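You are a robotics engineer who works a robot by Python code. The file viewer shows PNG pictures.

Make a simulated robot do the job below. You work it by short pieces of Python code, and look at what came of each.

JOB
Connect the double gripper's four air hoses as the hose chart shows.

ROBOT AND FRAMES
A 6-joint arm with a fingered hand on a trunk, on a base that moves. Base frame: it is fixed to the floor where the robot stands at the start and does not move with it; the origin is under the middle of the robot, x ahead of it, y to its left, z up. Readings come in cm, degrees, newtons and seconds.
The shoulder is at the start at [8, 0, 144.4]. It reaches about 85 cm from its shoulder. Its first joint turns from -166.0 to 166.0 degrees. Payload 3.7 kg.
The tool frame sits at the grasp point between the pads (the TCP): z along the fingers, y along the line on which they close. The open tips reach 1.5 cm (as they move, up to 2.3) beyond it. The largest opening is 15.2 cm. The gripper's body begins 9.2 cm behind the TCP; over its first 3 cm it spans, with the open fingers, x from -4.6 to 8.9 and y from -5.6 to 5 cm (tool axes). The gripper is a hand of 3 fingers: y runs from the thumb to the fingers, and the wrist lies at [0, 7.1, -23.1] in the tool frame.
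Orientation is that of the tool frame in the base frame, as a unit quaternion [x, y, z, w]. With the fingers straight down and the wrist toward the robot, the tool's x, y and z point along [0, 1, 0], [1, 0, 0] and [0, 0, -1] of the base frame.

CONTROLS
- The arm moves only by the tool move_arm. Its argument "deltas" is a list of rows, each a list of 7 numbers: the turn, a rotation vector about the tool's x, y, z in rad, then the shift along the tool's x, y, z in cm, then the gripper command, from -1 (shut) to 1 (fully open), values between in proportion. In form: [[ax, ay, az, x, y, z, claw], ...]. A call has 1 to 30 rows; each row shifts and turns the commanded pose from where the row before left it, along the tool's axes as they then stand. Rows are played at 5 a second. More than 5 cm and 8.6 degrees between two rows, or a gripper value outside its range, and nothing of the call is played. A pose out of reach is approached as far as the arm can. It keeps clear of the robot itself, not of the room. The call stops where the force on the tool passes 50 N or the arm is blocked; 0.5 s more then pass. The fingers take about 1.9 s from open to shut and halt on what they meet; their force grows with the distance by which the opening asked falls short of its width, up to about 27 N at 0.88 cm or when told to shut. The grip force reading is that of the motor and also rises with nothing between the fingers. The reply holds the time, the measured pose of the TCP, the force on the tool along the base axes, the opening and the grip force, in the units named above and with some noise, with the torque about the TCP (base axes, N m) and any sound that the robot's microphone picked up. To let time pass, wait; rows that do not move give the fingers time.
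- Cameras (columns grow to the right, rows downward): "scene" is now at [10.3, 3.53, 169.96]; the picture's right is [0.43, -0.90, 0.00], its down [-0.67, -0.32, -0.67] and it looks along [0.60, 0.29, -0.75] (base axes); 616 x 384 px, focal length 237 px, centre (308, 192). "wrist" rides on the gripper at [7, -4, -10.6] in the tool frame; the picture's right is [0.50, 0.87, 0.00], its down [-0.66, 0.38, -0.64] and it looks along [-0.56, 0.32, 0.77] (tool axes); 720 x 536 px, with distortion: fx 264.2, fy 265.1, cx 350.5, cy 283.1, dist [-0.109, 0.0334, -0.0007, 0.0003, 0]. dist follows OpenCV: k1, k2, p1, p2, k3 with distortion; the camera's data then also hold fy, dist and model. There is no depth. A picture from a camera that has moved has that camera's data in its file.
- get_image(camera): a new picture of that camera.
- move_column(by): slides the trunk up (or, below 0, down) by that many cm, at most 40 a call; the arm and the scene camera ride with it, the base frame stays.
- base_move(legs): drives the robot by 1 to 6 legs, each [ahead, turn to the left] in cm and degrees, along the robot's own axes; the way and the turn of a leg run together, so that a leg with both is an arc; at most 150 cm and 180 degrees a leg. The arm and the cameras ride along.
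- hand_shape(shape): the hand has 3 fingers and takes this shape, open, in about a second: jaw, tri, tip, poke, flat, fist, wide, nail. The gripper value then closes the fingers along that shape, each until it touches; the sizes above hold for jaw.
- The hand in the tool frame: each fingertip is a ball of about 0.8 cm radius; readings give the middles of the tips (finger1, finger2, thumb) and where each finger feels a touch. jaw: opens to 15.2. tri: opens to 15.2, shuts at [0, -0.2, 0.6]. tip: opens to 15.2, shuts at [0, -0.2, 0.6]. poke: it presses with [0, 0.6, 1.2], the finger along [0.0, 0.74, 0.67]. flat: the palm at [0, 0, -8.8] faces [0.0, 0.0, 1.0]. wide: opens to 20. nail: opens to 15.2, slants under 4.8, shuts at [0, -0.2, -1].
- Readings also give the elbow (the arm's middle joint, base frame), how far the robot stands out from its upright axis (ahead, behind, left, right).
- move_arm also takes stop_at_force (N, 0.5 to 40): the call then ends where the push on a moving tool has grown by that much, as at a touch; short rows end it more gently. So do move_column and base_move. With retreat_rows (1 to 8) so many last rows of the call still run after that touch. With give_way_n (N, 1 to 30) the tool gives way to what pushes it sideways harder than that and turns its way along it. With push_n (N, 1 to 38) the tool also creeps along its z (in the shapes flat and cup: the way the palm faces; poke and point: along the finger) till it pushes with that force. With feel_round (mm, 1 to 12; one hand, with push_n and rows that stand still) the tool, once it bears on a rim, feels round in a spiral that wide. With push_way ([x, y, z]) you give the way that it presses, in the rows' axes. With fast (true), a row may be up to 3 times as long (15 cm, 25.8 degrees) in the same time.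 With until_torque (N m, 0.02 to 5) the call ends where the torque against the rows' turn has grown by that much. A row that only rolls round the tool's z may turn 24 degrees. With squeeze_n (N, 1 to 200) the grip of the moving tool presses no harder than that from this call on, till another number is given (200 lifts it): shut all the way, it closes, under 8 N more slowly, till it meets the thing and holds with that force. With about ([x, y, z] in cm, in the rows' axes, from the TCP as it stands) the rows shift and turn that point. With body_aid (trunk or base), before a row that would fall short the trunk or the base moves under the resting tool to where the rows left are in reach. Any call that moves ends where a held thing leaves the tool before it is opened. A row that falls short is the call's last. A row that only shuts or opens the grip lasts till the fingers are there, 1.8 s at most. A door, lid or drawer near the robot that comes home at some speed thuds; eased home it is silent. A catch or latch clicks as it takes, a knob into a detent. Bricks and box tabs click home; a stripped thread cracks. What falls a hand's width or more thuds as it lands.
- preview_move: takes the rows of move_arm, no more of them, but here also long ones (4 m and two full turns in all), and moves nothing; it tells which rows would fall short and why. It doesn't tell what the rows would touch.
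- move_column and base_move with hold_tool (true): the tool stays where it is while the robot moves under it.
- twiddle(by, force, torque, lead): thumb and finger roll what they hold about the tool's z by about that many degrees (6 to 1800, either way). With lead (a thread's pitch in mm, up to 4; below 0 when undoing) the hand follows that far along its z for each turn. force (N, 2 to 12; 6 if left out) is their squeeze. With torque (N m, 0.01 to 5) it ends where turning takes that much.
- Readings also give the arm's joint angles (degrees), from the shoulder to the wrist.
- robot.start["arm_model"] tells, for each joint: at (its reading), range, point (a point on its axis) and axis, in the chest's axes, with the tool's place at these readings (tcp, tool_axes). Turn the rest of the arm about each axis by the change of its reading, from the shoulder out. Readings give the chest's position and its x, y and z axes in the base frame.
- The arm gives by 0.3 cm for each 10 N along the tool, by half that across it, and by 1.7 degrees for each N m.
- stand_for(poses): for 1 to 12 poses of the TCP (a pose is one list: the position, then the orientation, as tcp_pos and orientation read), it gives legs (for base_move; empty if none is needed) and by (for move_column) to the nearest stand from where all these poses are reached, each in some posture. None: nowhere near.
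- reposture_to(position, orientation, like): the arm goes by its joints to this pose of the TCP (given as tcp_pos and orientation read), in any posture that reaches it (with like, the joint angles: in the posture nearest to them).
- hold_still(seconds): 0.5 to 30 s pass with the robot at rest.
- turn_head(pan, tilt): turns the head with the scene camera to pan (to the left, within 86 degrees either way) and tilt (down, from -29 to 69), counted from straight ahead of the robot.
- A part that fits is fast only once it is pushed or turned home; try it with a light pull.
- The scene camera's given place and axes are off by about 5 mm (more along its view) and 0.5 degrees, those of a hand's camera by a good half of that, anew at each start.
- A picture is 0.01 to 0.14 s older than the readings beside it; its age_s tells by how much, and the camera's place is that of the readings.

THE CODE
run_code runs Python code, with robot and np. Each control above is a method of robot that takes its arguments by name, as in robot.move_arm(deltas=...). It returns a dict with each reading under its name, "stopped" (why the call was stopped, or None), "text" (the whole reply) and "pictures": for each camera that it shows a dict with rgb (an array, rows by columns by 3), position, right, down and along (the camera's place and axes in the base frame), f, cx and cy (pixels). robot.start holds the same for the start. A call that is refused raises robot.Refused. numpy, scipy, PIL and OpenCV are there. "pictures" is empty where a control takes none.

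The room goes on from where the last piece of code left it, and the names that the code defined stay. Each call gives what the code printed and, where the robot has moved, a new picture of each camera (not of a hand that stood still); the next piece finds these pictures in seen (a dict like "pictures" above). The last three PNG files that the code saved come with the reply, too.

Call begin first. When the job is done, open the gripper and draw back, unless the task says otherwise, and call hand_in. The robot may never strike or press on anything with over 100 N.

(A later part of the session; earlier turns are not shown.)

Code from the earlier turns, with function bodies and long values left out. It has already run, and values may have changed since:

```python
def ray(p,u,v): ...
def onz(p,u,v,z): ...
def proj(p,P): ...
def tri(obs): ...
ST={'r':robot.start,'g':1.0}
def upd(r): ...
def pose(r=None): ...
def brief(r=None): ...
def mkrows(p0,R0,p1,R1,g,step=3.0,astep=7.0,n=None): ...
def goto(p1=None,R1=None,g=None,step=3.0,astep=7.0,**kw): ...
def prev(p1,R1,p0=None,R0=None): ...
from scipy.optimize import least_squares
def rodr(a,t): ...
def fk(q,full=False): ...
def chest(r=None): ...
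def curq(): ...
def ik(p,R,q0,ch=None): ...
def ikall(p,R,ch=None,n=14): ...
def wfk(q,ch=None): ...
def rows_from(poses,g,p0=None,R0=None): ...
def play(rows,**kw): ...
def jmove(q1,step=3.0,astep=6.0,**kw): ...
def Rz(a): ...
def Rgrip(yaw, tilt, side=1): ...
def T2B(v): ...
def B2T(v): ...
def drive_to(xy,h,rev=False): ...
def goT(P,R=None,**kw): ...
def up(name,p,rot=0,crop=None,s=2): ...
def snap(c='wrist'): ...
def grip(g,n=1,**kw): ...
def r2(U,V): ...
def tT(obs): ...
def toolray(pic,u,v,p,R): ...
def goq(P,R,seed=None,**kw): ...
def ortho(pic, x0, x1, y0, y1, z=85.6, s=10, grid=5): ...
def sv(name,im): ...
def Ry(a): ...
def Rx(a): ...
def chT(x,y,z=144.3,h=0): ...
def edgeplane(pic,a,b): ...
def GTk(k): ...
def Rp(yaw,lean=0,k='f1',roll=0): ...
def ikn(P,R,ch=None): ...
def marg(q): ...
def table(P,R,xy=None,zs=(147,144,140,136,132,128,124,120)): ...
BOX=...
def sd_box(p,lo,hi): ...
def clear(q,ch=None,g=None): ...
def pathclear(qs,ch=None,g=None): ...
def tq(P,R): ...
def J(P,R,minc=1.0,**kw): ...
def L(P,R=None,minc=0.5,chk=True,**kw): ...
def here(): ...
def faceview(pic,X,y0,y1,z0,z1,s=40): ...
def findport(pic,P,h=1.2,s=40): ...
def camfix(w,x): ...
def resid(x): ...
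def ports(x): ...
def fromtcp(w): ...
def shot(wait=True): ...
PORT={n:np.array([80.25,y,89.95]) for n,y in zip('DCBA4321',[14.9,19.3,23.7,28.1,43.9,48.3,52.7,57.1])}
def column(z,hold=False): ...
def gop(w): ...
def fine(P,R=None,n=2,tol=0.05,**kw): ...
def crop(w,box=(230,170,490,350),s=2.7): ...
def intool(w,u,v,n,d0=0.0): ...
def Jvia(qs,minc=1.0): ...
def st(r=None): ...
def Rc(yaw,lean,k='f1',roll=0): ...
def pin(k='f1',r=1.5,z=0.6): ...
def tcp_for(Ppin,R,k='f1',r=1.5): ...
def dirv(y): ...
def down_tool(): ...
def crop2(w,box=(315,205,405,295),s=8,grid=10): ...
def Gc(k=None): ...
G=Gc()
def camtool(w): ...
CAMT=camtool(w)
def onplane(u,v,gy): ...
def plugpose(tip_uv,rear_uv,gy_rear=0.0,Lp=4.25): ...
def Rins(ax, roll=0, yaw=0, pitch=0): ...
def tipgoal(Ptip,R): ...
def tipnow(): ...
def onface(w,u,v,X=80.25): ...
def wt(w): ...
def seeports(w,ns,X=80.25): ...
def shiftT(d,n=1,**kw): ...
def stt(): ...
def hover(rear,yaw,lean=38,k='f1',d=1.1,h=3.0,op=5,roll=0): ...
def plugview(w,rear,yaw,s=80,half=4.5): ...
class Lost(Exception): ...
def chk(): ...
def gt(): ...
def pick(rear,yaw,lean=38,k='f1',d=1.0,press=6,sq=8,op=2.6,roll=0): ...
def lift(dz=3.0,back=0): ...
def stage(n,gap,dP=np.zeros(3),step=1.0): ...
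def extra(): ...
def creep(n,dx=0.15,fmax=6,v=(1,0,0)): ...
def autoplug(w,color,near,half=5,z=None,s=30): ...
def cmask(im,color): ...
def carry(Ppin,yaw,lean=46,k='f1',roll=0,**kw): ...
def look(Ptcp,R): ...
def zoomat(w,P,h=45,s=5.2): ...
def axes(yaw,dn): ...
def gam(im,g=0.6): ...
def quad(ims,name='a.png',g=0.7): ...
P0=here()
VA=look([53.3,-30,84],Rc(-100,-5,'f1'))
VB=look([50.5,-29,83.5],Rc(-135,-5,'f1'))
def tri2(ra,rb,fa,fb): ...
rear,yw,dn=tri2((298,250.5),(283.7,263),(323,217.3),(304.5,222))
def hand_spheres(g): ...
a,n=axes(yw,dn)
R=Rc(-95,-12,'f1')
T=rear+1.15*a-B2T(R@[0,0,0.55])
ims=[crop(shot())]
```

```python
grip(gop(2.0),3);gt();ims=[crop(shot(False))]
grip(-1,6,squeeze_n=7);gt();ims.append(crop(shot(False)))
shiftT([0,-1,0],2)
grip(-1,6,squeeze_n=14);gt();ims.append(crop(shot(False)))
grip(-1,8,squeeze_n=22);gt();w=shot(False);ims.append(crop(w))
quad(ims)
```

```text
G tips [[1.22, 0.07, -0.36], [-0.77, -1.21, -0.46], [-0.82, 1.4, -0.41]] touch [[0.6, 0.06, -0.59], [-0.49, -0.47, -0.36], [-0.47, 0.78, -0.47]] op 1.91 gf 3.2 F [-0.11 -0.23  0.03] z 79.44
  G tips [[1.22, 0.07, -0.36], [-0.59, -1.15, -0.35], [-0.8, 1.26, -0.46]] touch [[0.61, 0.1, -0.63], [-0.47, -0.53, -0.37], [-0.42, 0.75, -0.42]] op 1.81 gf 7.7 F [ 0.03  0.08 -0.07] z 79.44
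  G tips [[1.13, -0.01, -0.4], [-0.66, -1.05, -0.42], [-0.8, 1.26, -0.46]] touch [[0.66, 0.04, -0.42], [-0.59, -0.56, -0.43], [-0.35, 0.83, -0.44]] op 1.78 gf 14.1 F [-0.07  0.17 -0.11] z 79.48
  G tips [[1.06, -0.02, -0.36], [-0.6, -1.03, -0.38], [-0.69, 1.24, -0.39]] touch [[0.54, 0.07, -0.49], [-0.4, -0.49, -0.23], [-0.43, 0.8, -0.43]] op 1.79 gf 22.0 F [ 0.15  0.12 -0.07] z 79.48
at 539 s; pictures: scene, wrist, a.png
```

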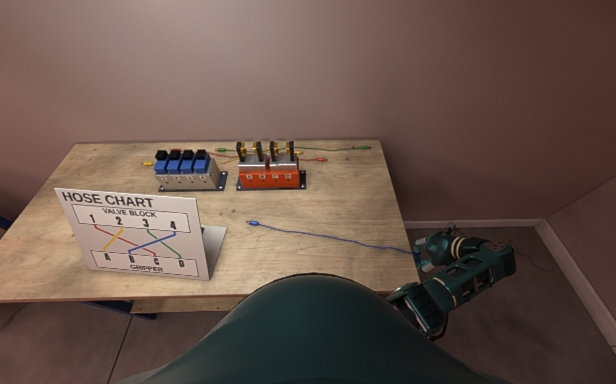

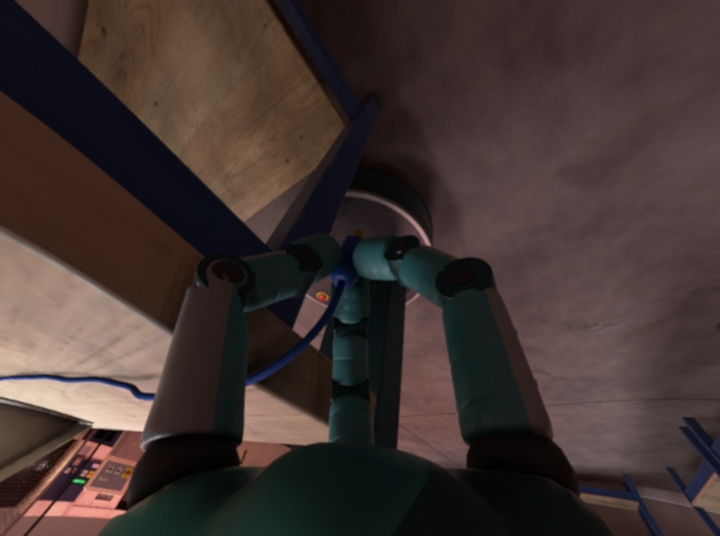

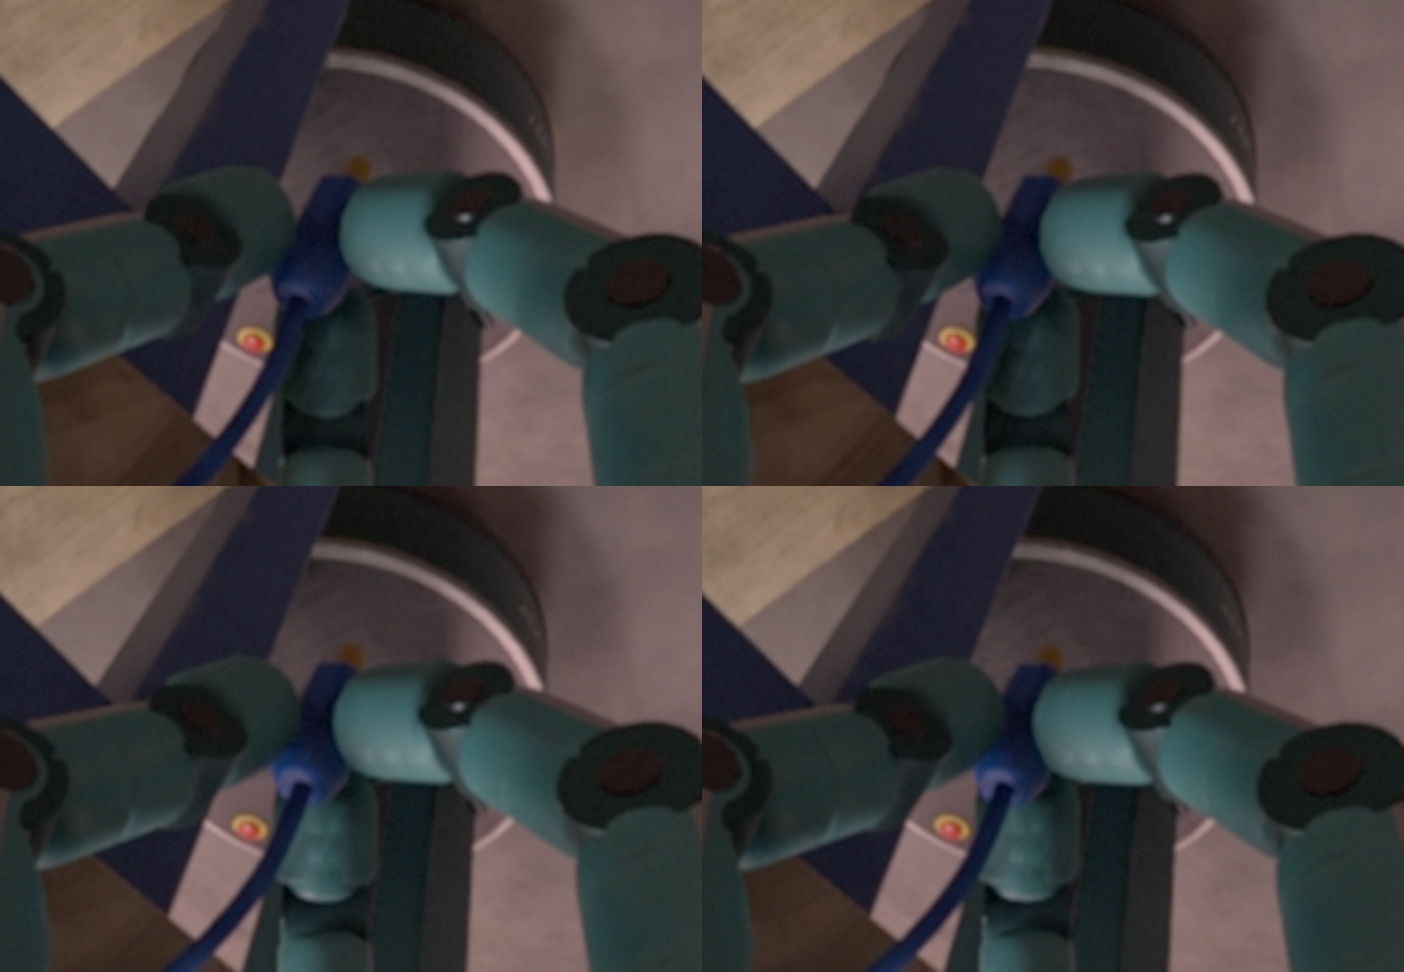

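```python
def touchmean(n=6):
    TT=[]
    for i in range(n):
        r=upd(robot.hold_still(seconds=0.5));t=r.get('touch')
        if t and all(x is not None for x in t): TT.append([G@np.array(x) for x in t])
    return np.mean(TT,0)
L(here()+[0,-2,7],Rc(-100,10,'f1'),chk=False,step=1,astep=3);chk()
column(141,False)
L([56,-17,93],Rc(-90,55,'f1'),step=1.5,astep=4);chk();gt()
tm=touchmean(4);print(tm)
w=shot(False);sv('a.png',crop2(w,(315,210,395,300),9))
```

```text
off by [-0.13  0.12  0.32] 0.4
  G tips [[1.06, -0.02, -0.36], [-0.6, -1.03, -0.38], [-0.78, 1.32, -0.47]] touch [[0.57, 0.06, -0.44], [-0.46, -0.53, -0.3], [-0.49, 0.89, -0.4]] op 1.74 gf 14.8 F [0.05 0.3  0.4 ] z 93.32
[[ 0.52  0.18 -0.51]
 [-0.38 -0.43 -0.42]
 [-0.49  0.82 -0.38]]
at 548 s; pictures: scene, wrist, a.png
```

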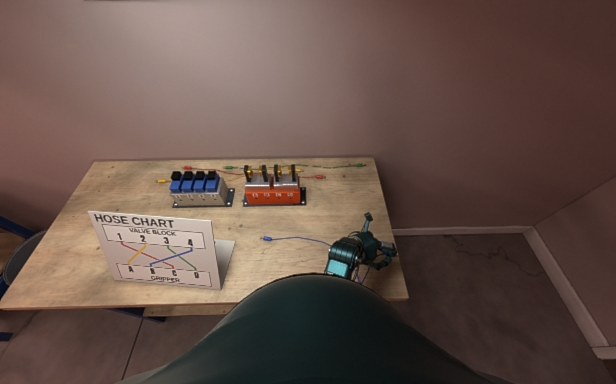

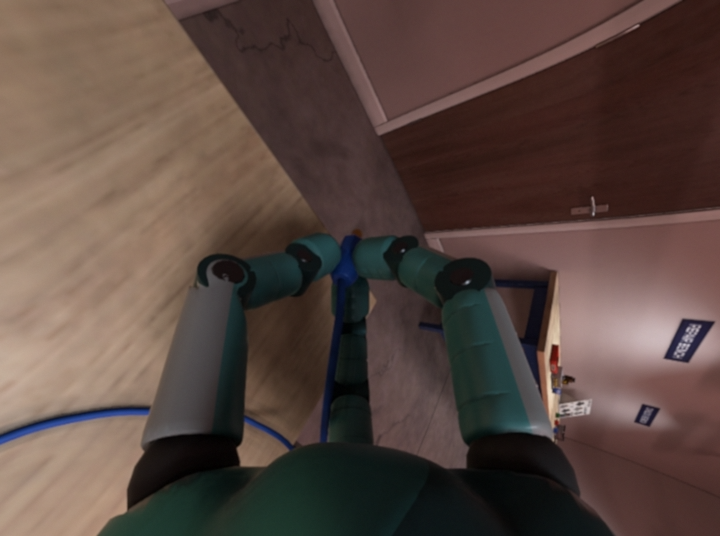

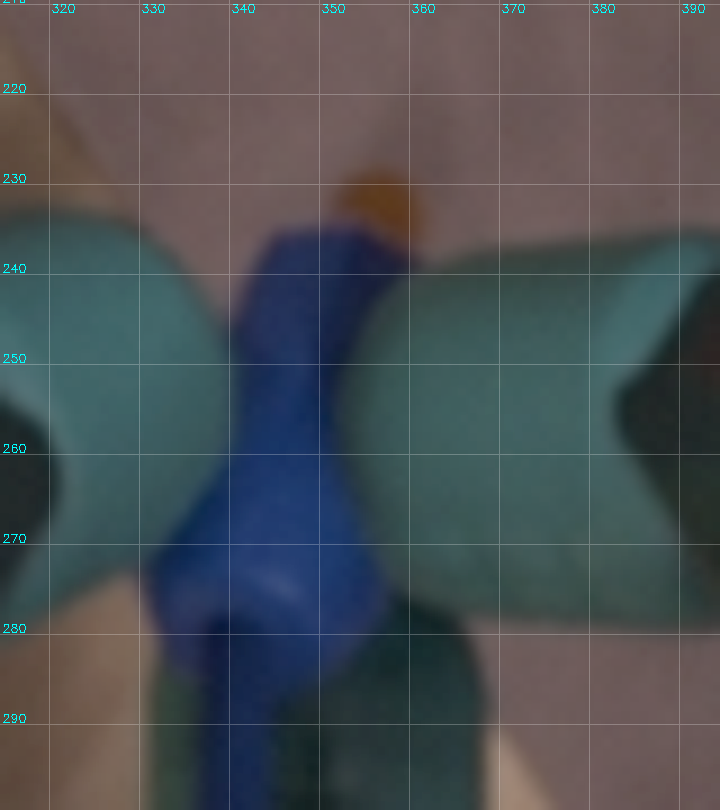

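```python
def fitchuck(tip_uv,rear_uv,c0,sc=0.07,front_uv=None,Lp=4.2):
    def pts(x):
        c=np.array([x[0],x[1],c0[2]]);d=np.array([x[2],x[3],-1.]);d/=np.linalg.norm(d)
        return c+d*(Lp-x[4]),c-d*x[4],d
    def f(x):
        a,b,d=pts(x);r=np.r_[(proj(CAMT,G.T@a)[0]-tip_uv)/0.6,(proj(CAMT,G.T@b)[0]-rear_uv)/0.6,(x[:2]-c0[:2])/sc]
        if front_uv is not None: r=np.r_[r,(proj(CAMT,G.T@(b+3*d))[0]-front_uv)/0.8]
        return r
    s=least_squares(f,[c0[0],c0[1],0.2,0,1]);a,b,d=pts(s.x);cov=np.linalg.inv(s.jac.T@s.jac)
    print('tip',a,'rear',b,'theta %.1f yaw %.1f'%(np.degrees(np.arctan2(-d[2],d[0])),np.degrees(np.arcsin(d[1]))),'res',s.fun,'sd',np.sqrt(np.diag(cov)))
    return G.T@a,G.T@d
TIP,AX=fitchuck((357,232.3),(340.7,280.5),np.array([-0.13,0.18,-0.44]))
TIP,AX=fitchuck((357,232.3),(340.7,280.5),np.array([-0.11,0.09,-0.44]))
RI=Rins(AX);T=tipgoal(PORT['B']+[1.2,0,0],RI);print(T,table(T,RI),ikn(T,RI)[0],clear(tq(T,RI)))
```

```text
tip [ 0.58  0.1  -3.53] rear [-0.37  0.22  0.56] theta 77.0 yaw -1.6 res [ 0.02  0.01  0.05  0.02 -0.11  0.11] sd [0.05 0.05 0.01 0.01 0.09]
tip [ 0.57  0.07 -3.58] rear [-0.39  0.17  0.51] theta 76.9 yaw -1.4 res [ 0.13  0.04  0.36  0.12 -0.81  0.83] sd [0.05 0.05 0.01 0.01 0.09]
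[77.83 23.54 90.21] 147:52(e54) 144:64(e66) 140:68(e79) 136:58(e89) 132:49(e98) 128:41(e106) 124:34(e113) 120:28(e119) [-16.28   3.58  75.56  49.04 -30.28  16.79] {'table': 2.6900126037565513, 'wall': 27.10881447453114, 'grip': 0.8088144745311439, 'gripjaw': 2.6387715597616004, 'gripfing': 5.302269680247198, 'valve': 13.981185610658668, 'valve2': 14.446487277891274, 'valve3': 17.304836066329877, 'chart': 9.920948798007883}
at 548 s; pictures: none, as the robot has not moved
```

```python
L([64,0,95],Rc(-45,62,'f1'),step=1.5,astep=4);chk()
L(tipgoal(PORT['B']+[-5,-2,2.5],RI),RI,step=1.5,astep=4);chk();gt()
stage('B',1.8);tm=touchmean(3);print(tm);w=shot(False);gt();dP=seeports(w,'ABC');print(dP)
sv('a.png',crop2(w,(315,190,395,300),8))
```

```text
off by [ 0.32  0.03 -0.28] 0.4
  G tips [[1.06, -0.02, -0.36], [-0.6, -1.03, -0.38], [-0.78, 1.32, -0.47]] touch [[0.48, 0.13, -0.51], [-0.4, -0.53, -0.41], [-0.52, 0.86, -0.41]] op 1.72 gf 14.9 F [-0.71  0.01 -0.9 ] z 92.80
[[ 0.5   0.15 -0.53]
 [-0.41 -0.48 -0.41]
 [-0.52  0.86 -0.43]]
  G tips [[1.06, -0.02, -0.36], [-0.6, -1.03, -0.38], [-0.78, 1.32, -0.47]] touch [[0.49, 0.18, -0.5], [-0.42, -0.47, -0.41], [-0.6, 0.88, -0.46]] op 1.72 gf 15.5 F [-0.17  0.18 -0.27] z 90.20
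{'A': array([ 0.  , -0.04, -0.  ]), 'B': array([ 0.  , -0.04, -0.02])}
at 558 s; pictures: scene, wrist, a.png
```

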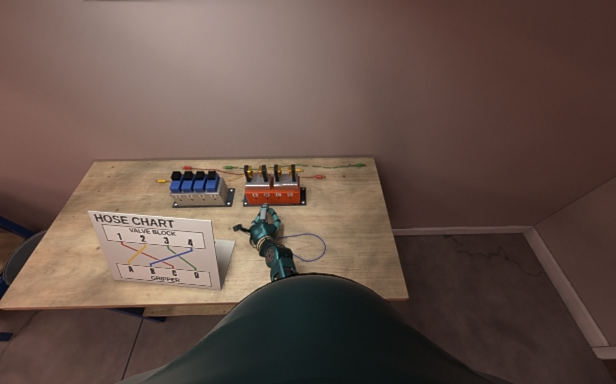

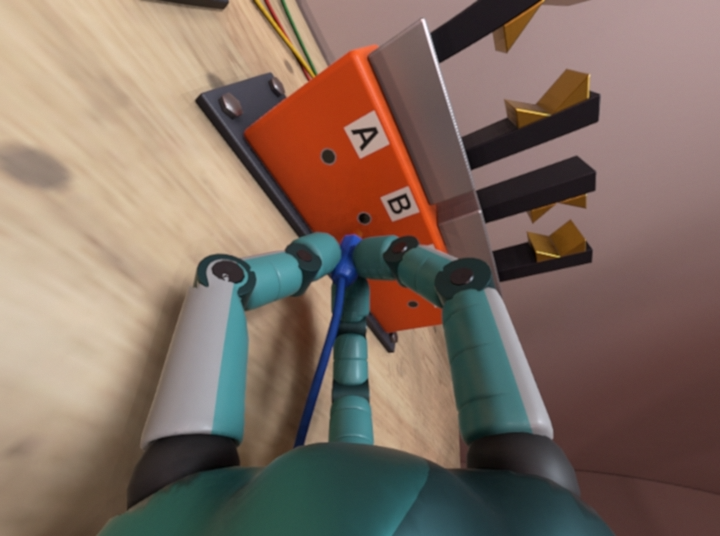

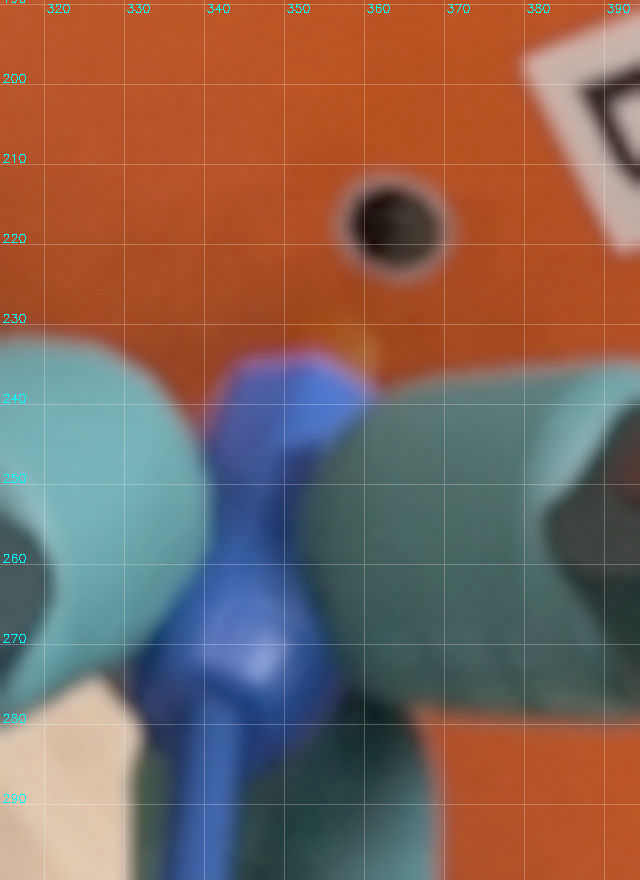

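```python
TIP,AX=fitchuck((356.8,231.7),(340.7,278.7),np.array([-0.15,0.18,-0.44]))
RI=Rins(AX)
stage('B',0.35,dP['B']);w=shot();print(seeports(w,'A'),tipnow());ims=[crop2(w,(325,205,385,290),8)]
creep(7,0.13,5)
ims.append(crop2(shot(False),(325,205,385,290),8));sv('a.png',np.hstack(ims))
```

```text
tip [ 0.55  0.08 -3.66] rear [-0.36  0.23  0.44] theta 77.4 yaw -2.1 res [ 0.03  0.01  0.1   0.03 -0.23  0.23] sd [0.05 0.05 0.01 0.01 0.09]
{'A': array([ 0.  , -0.06,  0.09])} [79.95 23.64 89.99]
[80.03 23.64 89.97] F [-0.1   0.01 -0.25] gf 15.9 [[0.4, 0.1, -0.5], [-0.4, -0.5, -0.4], [-0.6, 0.9, -0.4]] 
[80.08 23.73 90.  ] F [-0.01 -0.11  0.1 ] gf 15.8 [[0.5, 0.2, -0.5], [-0.5, -0.5, -0.4], [-0.5, 0.8, -0.4]] 
[80.24 23.78 89.81] F [-0.44  0.16  0.08] gf 15.6 [[0.5, 0.2, -0.6], [-0.4, -0.4, -0.4], [-0.5, 0.8, -0.4]] 
[80.31 23.65 89.92] F [-0.71  0.16  0.31] gf 15.7 [[0.4, 0.2, -0.5], [-0.4, -0.5, -0.4], [-0.5, 0.9, -0.4]] 
[80.42 23.73 89.96] F [-1.36  0.41  0.86] gf 15.8 [[0.4, 0.1, -0.5], [-0.4, -0.4, -0.4], [-0.5, 0.9, -0.4]] 
[80.59 23.71 89.91] F [-2.64  0.53  1.17] gf 22.4 [[0.6, 0.2, -0.5], [-0.4, -0.5, -0.3], [-0.5, 0.9, -0.4]] 
[80.57 23.71 89.92] F [-4.18  1.11  1.95] gf 22.2 [[0.6, 0.2, -0.6], [-0.4, -0.5, -0.3], [-0.5, 0.8, -0.4]]
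at 568 s; pictures: scene, wrist, a.png
```

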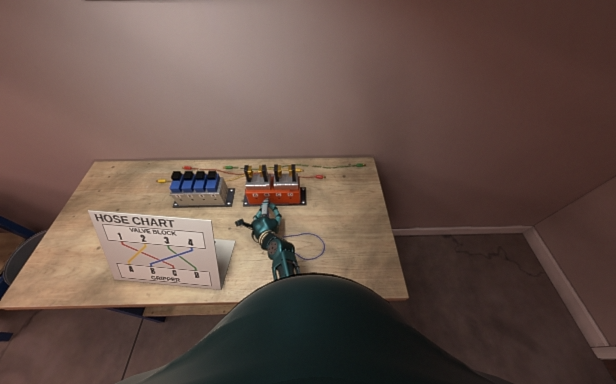

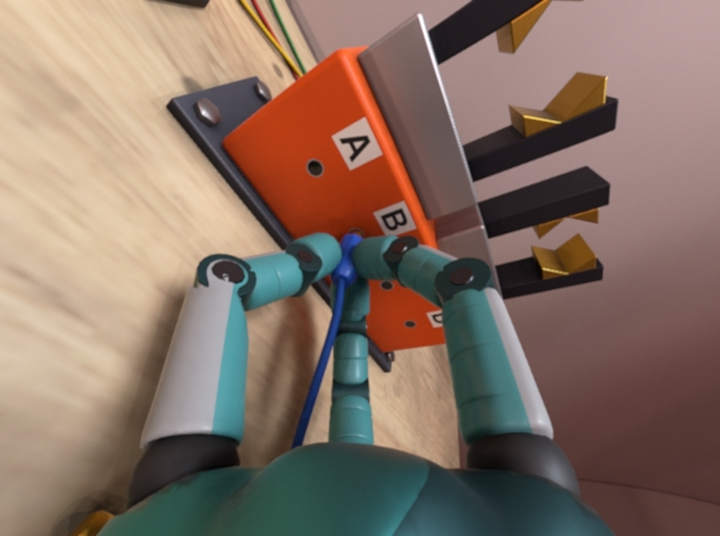

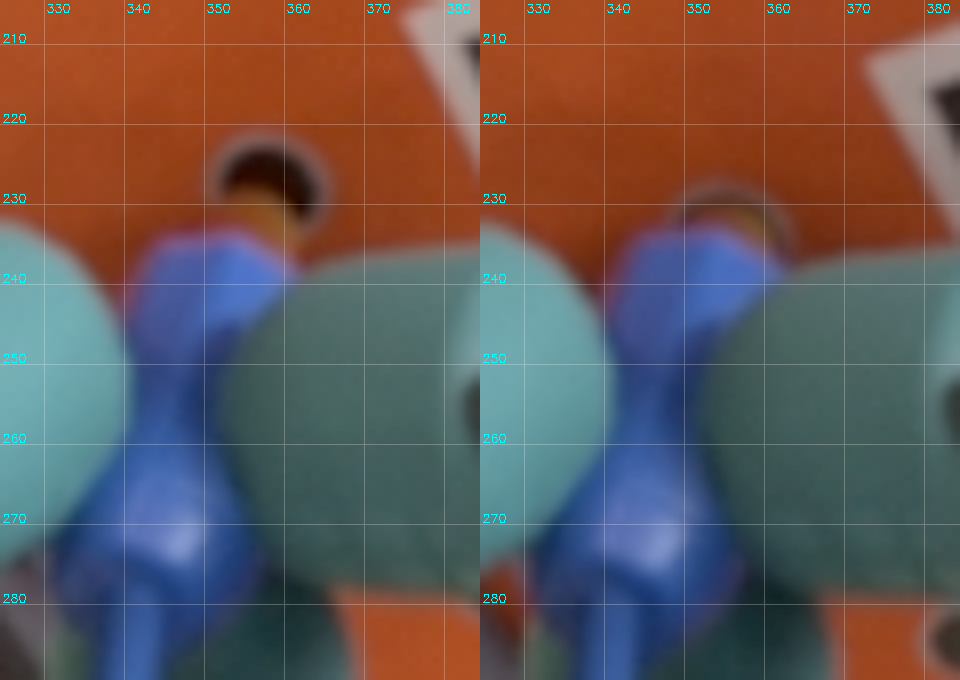

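```python
def Fnow():
    r=ST['r'];return B2T(r.get('mean force',r['force']))
def admit(n,dx=0.1,fmax=12,k=0.05,xmax=81.7,F0=np.zeros(3)):
    for i in range(n):
        F=Fnow()-F0;d=np.array([dx if -F[0]<fmax else 0,0,0]);d[1:]=np.clip(k*F[1:],-0.12,0.12)*(np.abs(F[1:])>0.4)
        p,R=pose();g=ST['g']
        upd(robot.move_arm(deltas=[[0,0,0]+[float(x) for x in R.T@T2B(d)]+[g]]+[[0]*6+[g]]*3))
        r=ST['r'];F=Fnow()
        f=lambda t:None if t is None else (G@np.array(t)).round(1).tolist()
        print(tipnow(),'F',F,'gf',r['grip_force'],[f(t) for t in (r.get('touch') or [])],extra() or '');chk()
        if extra() or -F[0]>fmax or tipnow()[0]>xmax: break
admit(10,0.1,12)
sv('a.png',crop2(shot(False),(325,205,385,290),8))
```

```text
[80.57 23.67 89.91] F [-4.84 -0.02  1.35] gf 21.9 [[0.5, 0.3, -0.7], [-0.4, -0.4, -0.3], [-0.5, 0.9, -0.4]] 
[80.58 23.66 89.92] F [-5.02 -0.01  1.15] gf 22.2 [[0.6, 0.2, -0.6], [-0.4, -0.5, -0.4], [-0.5, 0.9, -0.4]] 
[80.83 23.71 90.  ] F [-4.31  0.65  0.56] gf 21.4 [[0.5, 0.1, -0.5], [-0.4, -0.4, -0.4], [-0.4, 0.9, -0.4]] 
[80.86 23.79 89.99] F [-5.87 -0.57  1.13] gf 21.7 [[0.6, 0.3, -0.6], [-0.5, -0.5, -0.3], [-0.5, 0.9, -0.4]] 
[80.98 23.86 89.94] F [-6.28 -0.55  0.69] gf 21.8 [[0.5, 0.2, -0.5], [-0.4, -0.5, -0.3], [-0.6, 0.9, -0.5]] 
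[81.01 23.84 89.95] F [-7.77  0.02  0.64] gf 21.4 [[0.5, 0.2, -0.5], [-0.5, -0.4, -0.3], [-0.5, 0.9, -0.4]] 
[81.02 23.83 89.98] F [-7.73  0.31 -0.11] gf 22.1 [[0.5, 0.2, -0.5], [-0.4, -0.5, -0.3], [-0.5, 0.9, -0.4]] 
[80.99 23.73 90.06] F [-8.75  0.28 -0.46] gf 21.9 [[0.4, 0.2, -0.5], [-0.4, -0.5, -0.3], [-0.6, 0.9, -0.5]] 
[81.04 23.73 90.05] F [-10.76   0.35   0.36] gf 21.8 [[0.5, 0.2, -0.5], [-0.5, -0.5, -0.3], [-0.5, 0.9, -0.5]] 
[81.1  23.7  89.97] F [-11.14   0.42   0.86] gf 21.8 [[0.5, 0.1, -0.5], [-0.4, -0.5, -0.3], [-0.5, 0.9, -0.5]]
at 581 s; pictures: scene, wrist, a.png
```

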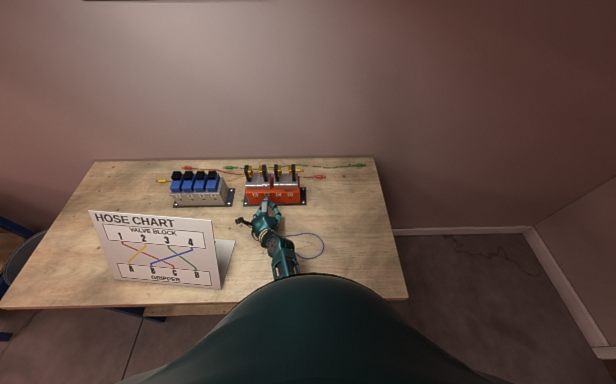

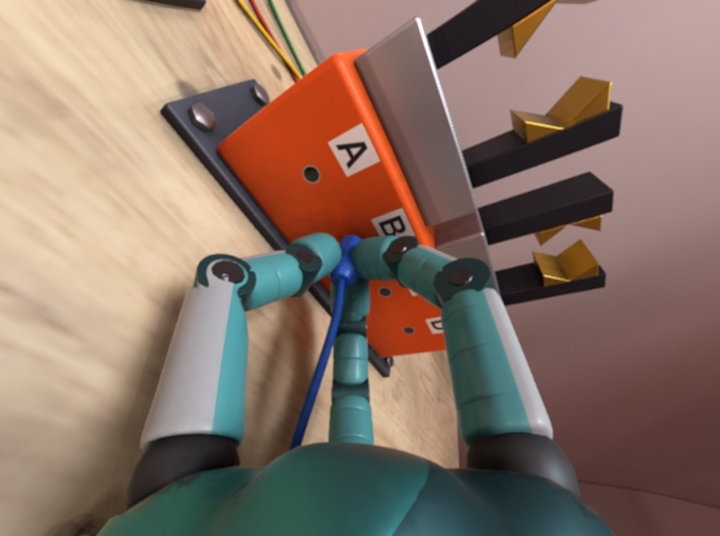

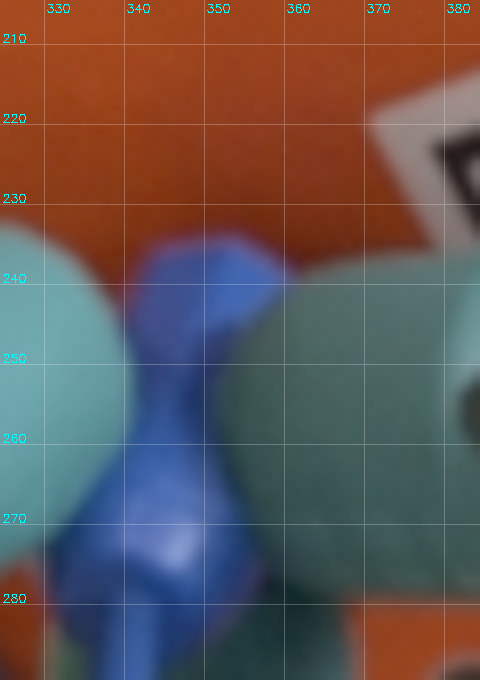

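```python
admit(10,0.1,19)
sv('a.png',crop2(shot(False),(325,205,385,290),8))
```

```text
[81.16 23.7  89.99] F [-12.59   0.1    0.36] gf 21.6 [[0.4, 0.1, -0.5], [-0.4, -0.4, -0.3], [-0.5, 0.8, -0.4]] 
[81.49 23.78 90.14] F [-10.09   0.13  -0.01] gf 21.8 [[0.5, 0.1, -0.5], [-0.4, -0.4, -0.3], [-0.5, 0.9, -0.4]] ['heard: snap']
at 583 s; pictures: scene, wrist, a.png
```

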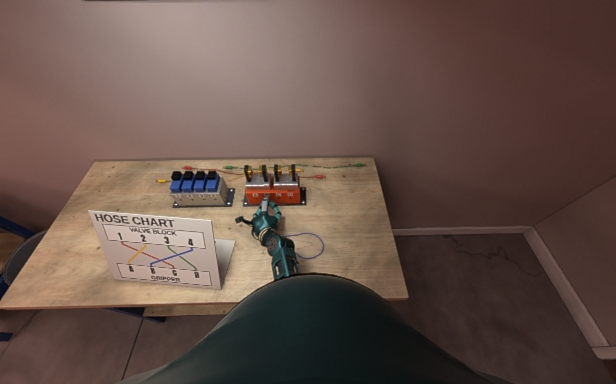

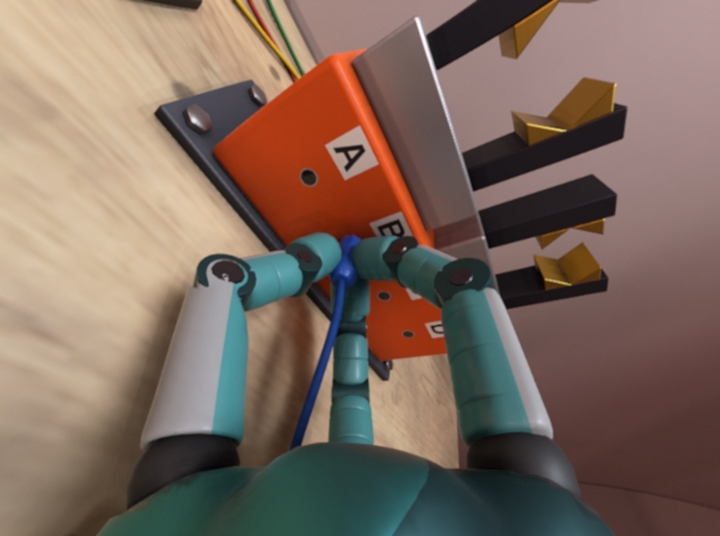

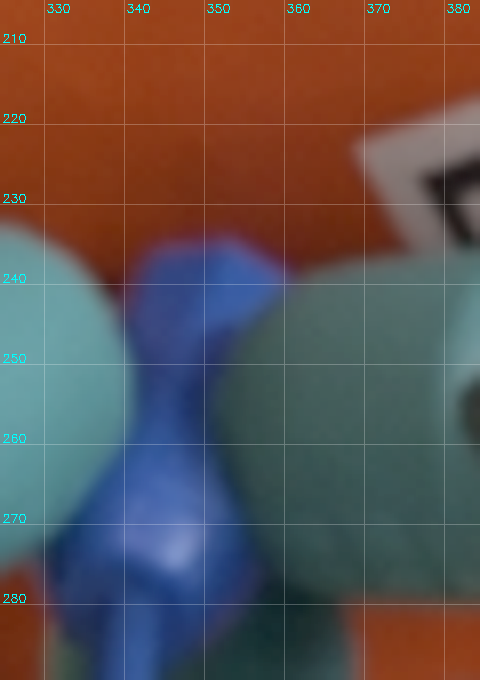

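```python
admit(3,0.1,14,xmax=82)
def pulltest(f=3.5):
    for i in range(10):
        F=Fnow();dx=-0.2 if F[0]<-5 else -0.08
        p,R=pose();g=ST['g']
        upd(robot.move_arm(deltas=[[0,0,0]+[float(x) for x in R.T@T2B([dx,0,0])]+[g]]+[[0]*6+[g]]*3))
        print(' pull',tipnow(),Fnow(),extra() or '')
        if Fnow()[0]>f: break
pulltest(3.0)
shiftT([0.08,0,0],1)
grip(gop(3.2),4);gt()
shiftT([-1,0,2.5],5,stop_at_force=3);stt()
w=shot();sv('a.png',crop(w,s=4))
```

```text
[81.48 23.81 90.08] F [-9.68  0.06 -0.34] gf 21.6 [[0.5, 0.1, -0.4], [-0.4, -0.4, -0.3], [-0.5, 0.9, -0.4]] 
[81.5  23.81 90.07] F [-11.41   0.03  -0.56] gf 21.7 [[0.5, 0.2, -0.5], [-0.4, -0.5, -0.3], [-0.5, 0.9, -0.5]] 
[81.51 23.81 90.06] F [-12.92  -0.01  -0.1 ] gf 22.8 [[0.4, 0.2, -0.5], [-0.4, -0.5, -0.3], [-0.6, 0.9, -0.4]] 
 pull [81.49 23.8  90.06] [-10.24   0.08  -0.66] 
 pull [81.48 23.8  90.06] [-7.31  0.22 -0.95] 
 pull [81.47 23.79 90.06] [-4.94  0.29 -0.23] 
 pull [81.46 23.8  90.06] [-3.62  0.23 -0.52] 
 pull [81.45 23.79 90.08] [-2.3   0.14 -1.71] 
 pull [81.44 23.79 90.1 ] [-0.89 -0.02 -3.35] 
 pull [81.56 23.83 90.08] [ 0.43 -0.05 -3.21] 
 pull [81.55 23.82 90.09] [ 1.31 -0.73 -2.83] 
 pull [81.53 23.82 90.1 ] [ 3.25 -0.54 -3.2 ] 
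  G tips [[2.42, -0.03, -0.56], [-1.23, -2.04, -0.67], [-1.26, 2.04, -0.56]] touch [] op 3.13 gf 0.2 F [ 0.21 -0.02 -0.98] z 90.62
tip [80.32 23.78 92.75] F [-0.49  0.08 -0.6 ] op 3.13 gf 0.1 touch None  []
at 603 s; pictures: scene, wrist, a.png
```

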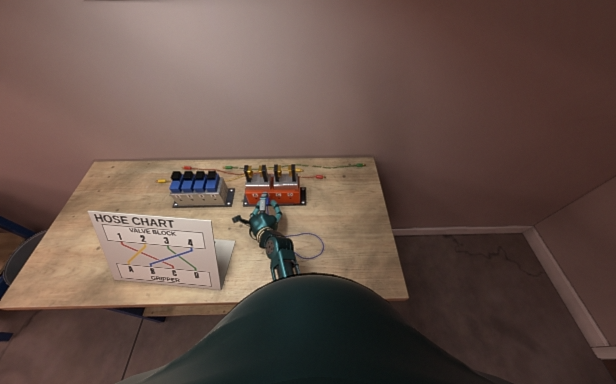

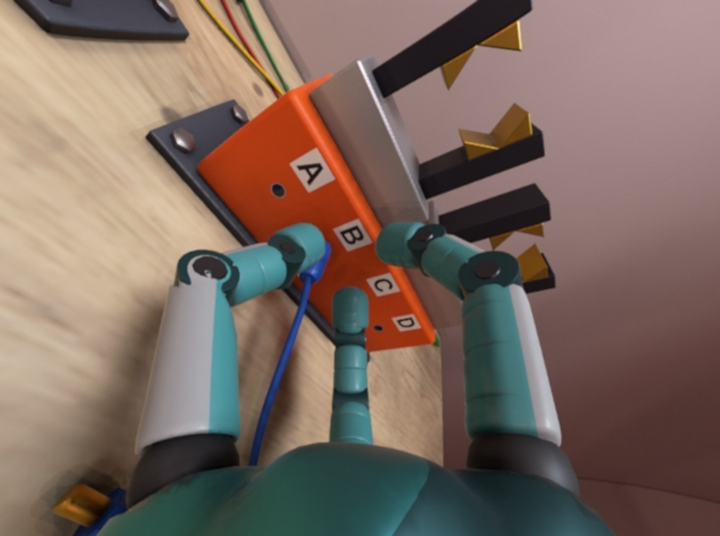

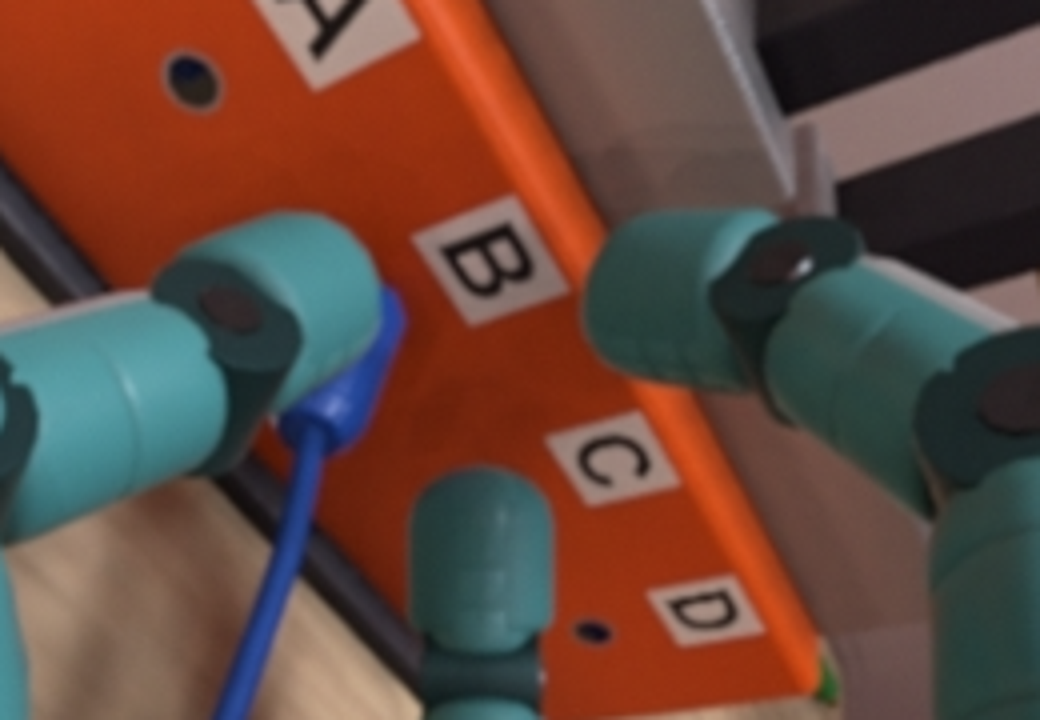

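```python
shiftT([-3,0,6],5,stop_at_force=4)
grip(gop(10),2)
L([66,20,102],Rc(0,30,'f1'))
w=shot();sv('a.png',ortho(wt(w),44,84,-12,44,z=85.6,s=24,grid=4))
```

```text
Traceback (most recent call last):
  File "code91", line 4, in <module>
    L([66,20,102],Rc(0,30,'f1'))
    ~^^^^^^^^^^^^^^^^^^^^^^^^^^^
  File "code25", line 49, in L
    qs=[tq(P0+(P-P0)*s,R0@Rot.from_rotvec(rv*s).as_matrix()) for s in np.linspace(0.05,1,20)]
        ~~^^^^^^^^^^^^^^^^^^^^^^^^^^^^^^^^^^^^^^^^^^^^^^^^^^
  File "code25", line 38, in tq
    assert marg(q)>0.5,'limit %s'%q
           ^^^^^^^^^^^
AssertionError: limit [ -10.55   10.82  123.07   36.13 -115.58   81.52]
at 608 s; pictures: scene, wrist
```

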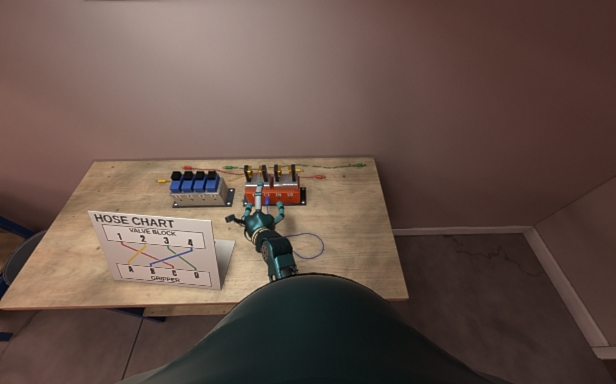

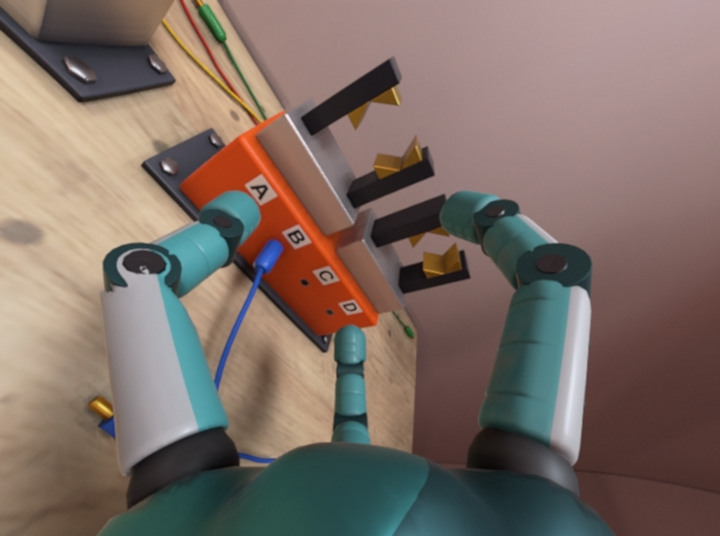

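```python
column(147)
L([70,14,106],Rc(-10,55,'f1'))
J([66,0,108],Rc(-60,30,'f1'))
w=shot();sv('a.png',ortho(wt(w),44,84,-12,44,z=85.6,s=24,grid=4))
up('b.png',snap('scene'),0,(80,140,420,320),4)
```

```text
J clear {}
jmove err [0.01 0.22 0.23] [-0.38 -0.28  0.46 -0.2   0.23  0.47]
at 614 s; pictures: scene, wrist, a.png, b.png
```

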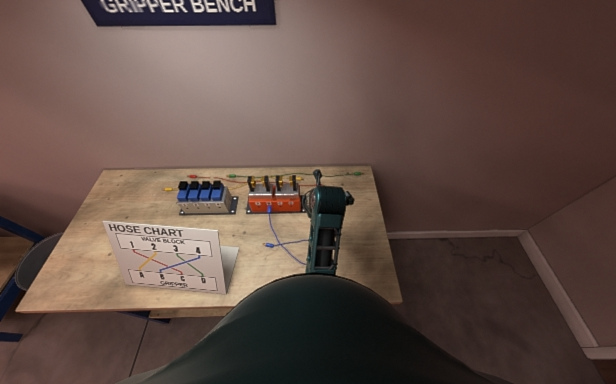

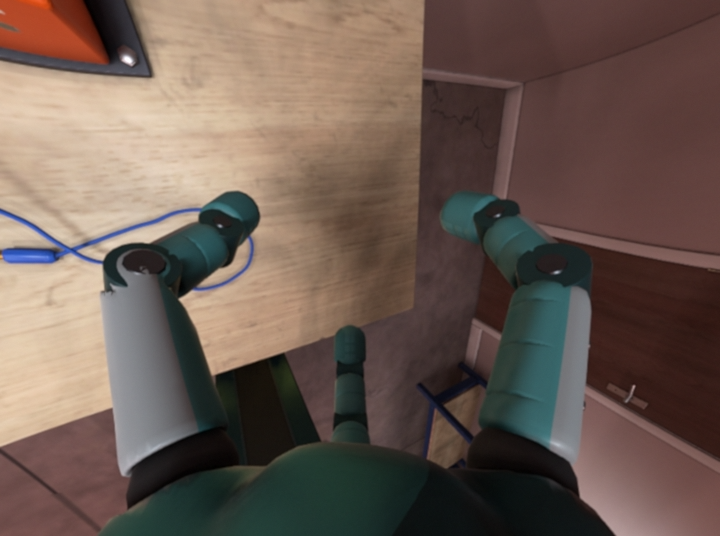

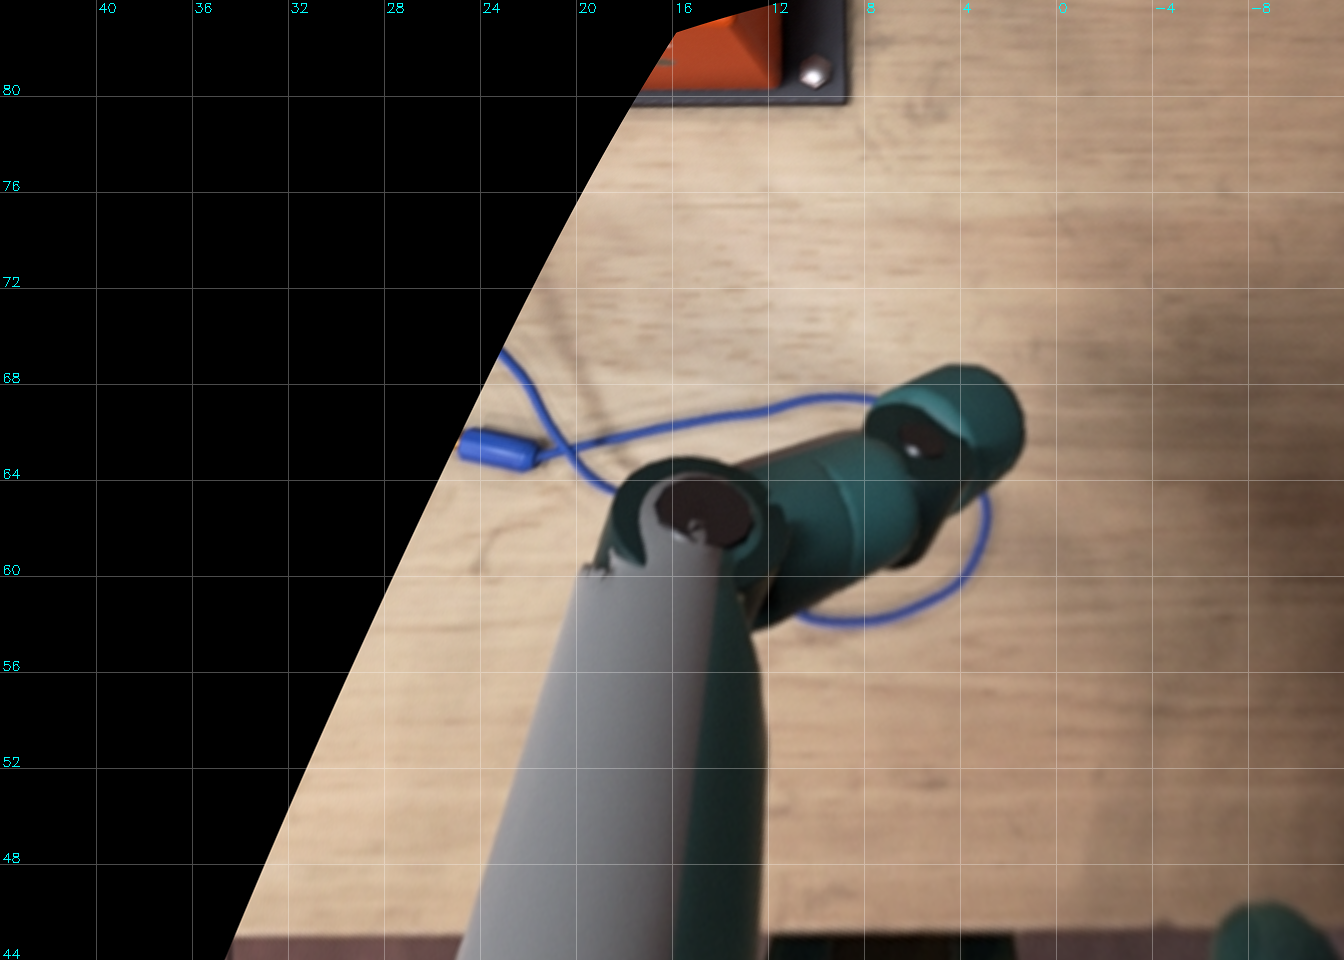

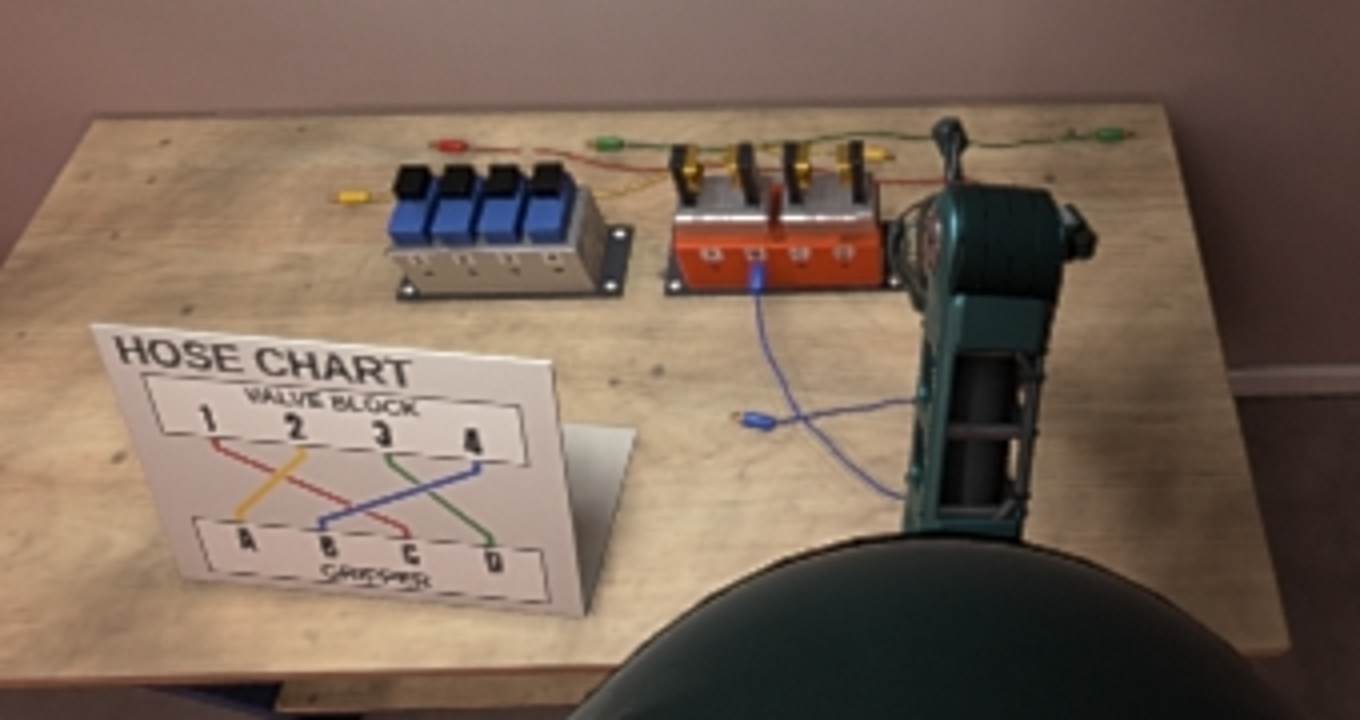

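```python
CHV=[]
for P,R_ in [([56,20,102],Rc(60,35,'f2')),([66,24,100],Rc(90,35,'f2')),([50,22,100],Rc(30,45,'f2'))]:
    print(P,table(P,R_),ikn(P,R_)[0])
J([60,14,104],Rc(60,35,'f2'))
L([56,20,102],Rc(60,35,'f2'));CHV.append(shot())
up('a.png',CHV[0],180)
```

```text
[56, 20, 102] 147:13(e134) 144:8(e139) 140:2(e145) 136:-3(e150) 132:-14(e155) 128:-27(e158) 124:-38(e159) 120:-46(e159) [-16.56 -14.25 133.8  -15.87 -87.2  -97.68]
[66, 24, 100] 147:37(e106) 144:30(e110) 140:22(e116) 136:14(e120) 132:5(e124) 128:-3(e126) 124:-10(e128) 120:-17(e128) [  -9.27    7.77  105.82    5.6   -78.27 -130.52]
[50, 22, 100] 147:14(e133) 144:8(e139) 140:1(e146) 136:-6(e153) 132:-15(e159) 128:-22(e165) 124:-25(e169) 120:-24(e171) [-55.45 -26.31 132.55 -40.2  -99.21 -31.06]
J clear {}
jmove err [ 0.02 -0.07  0.07] [ 0.08  0.17  0.04  0.05 -0.3  -0.07]
at 624 s; pictures: scene, wrist, a.png
```

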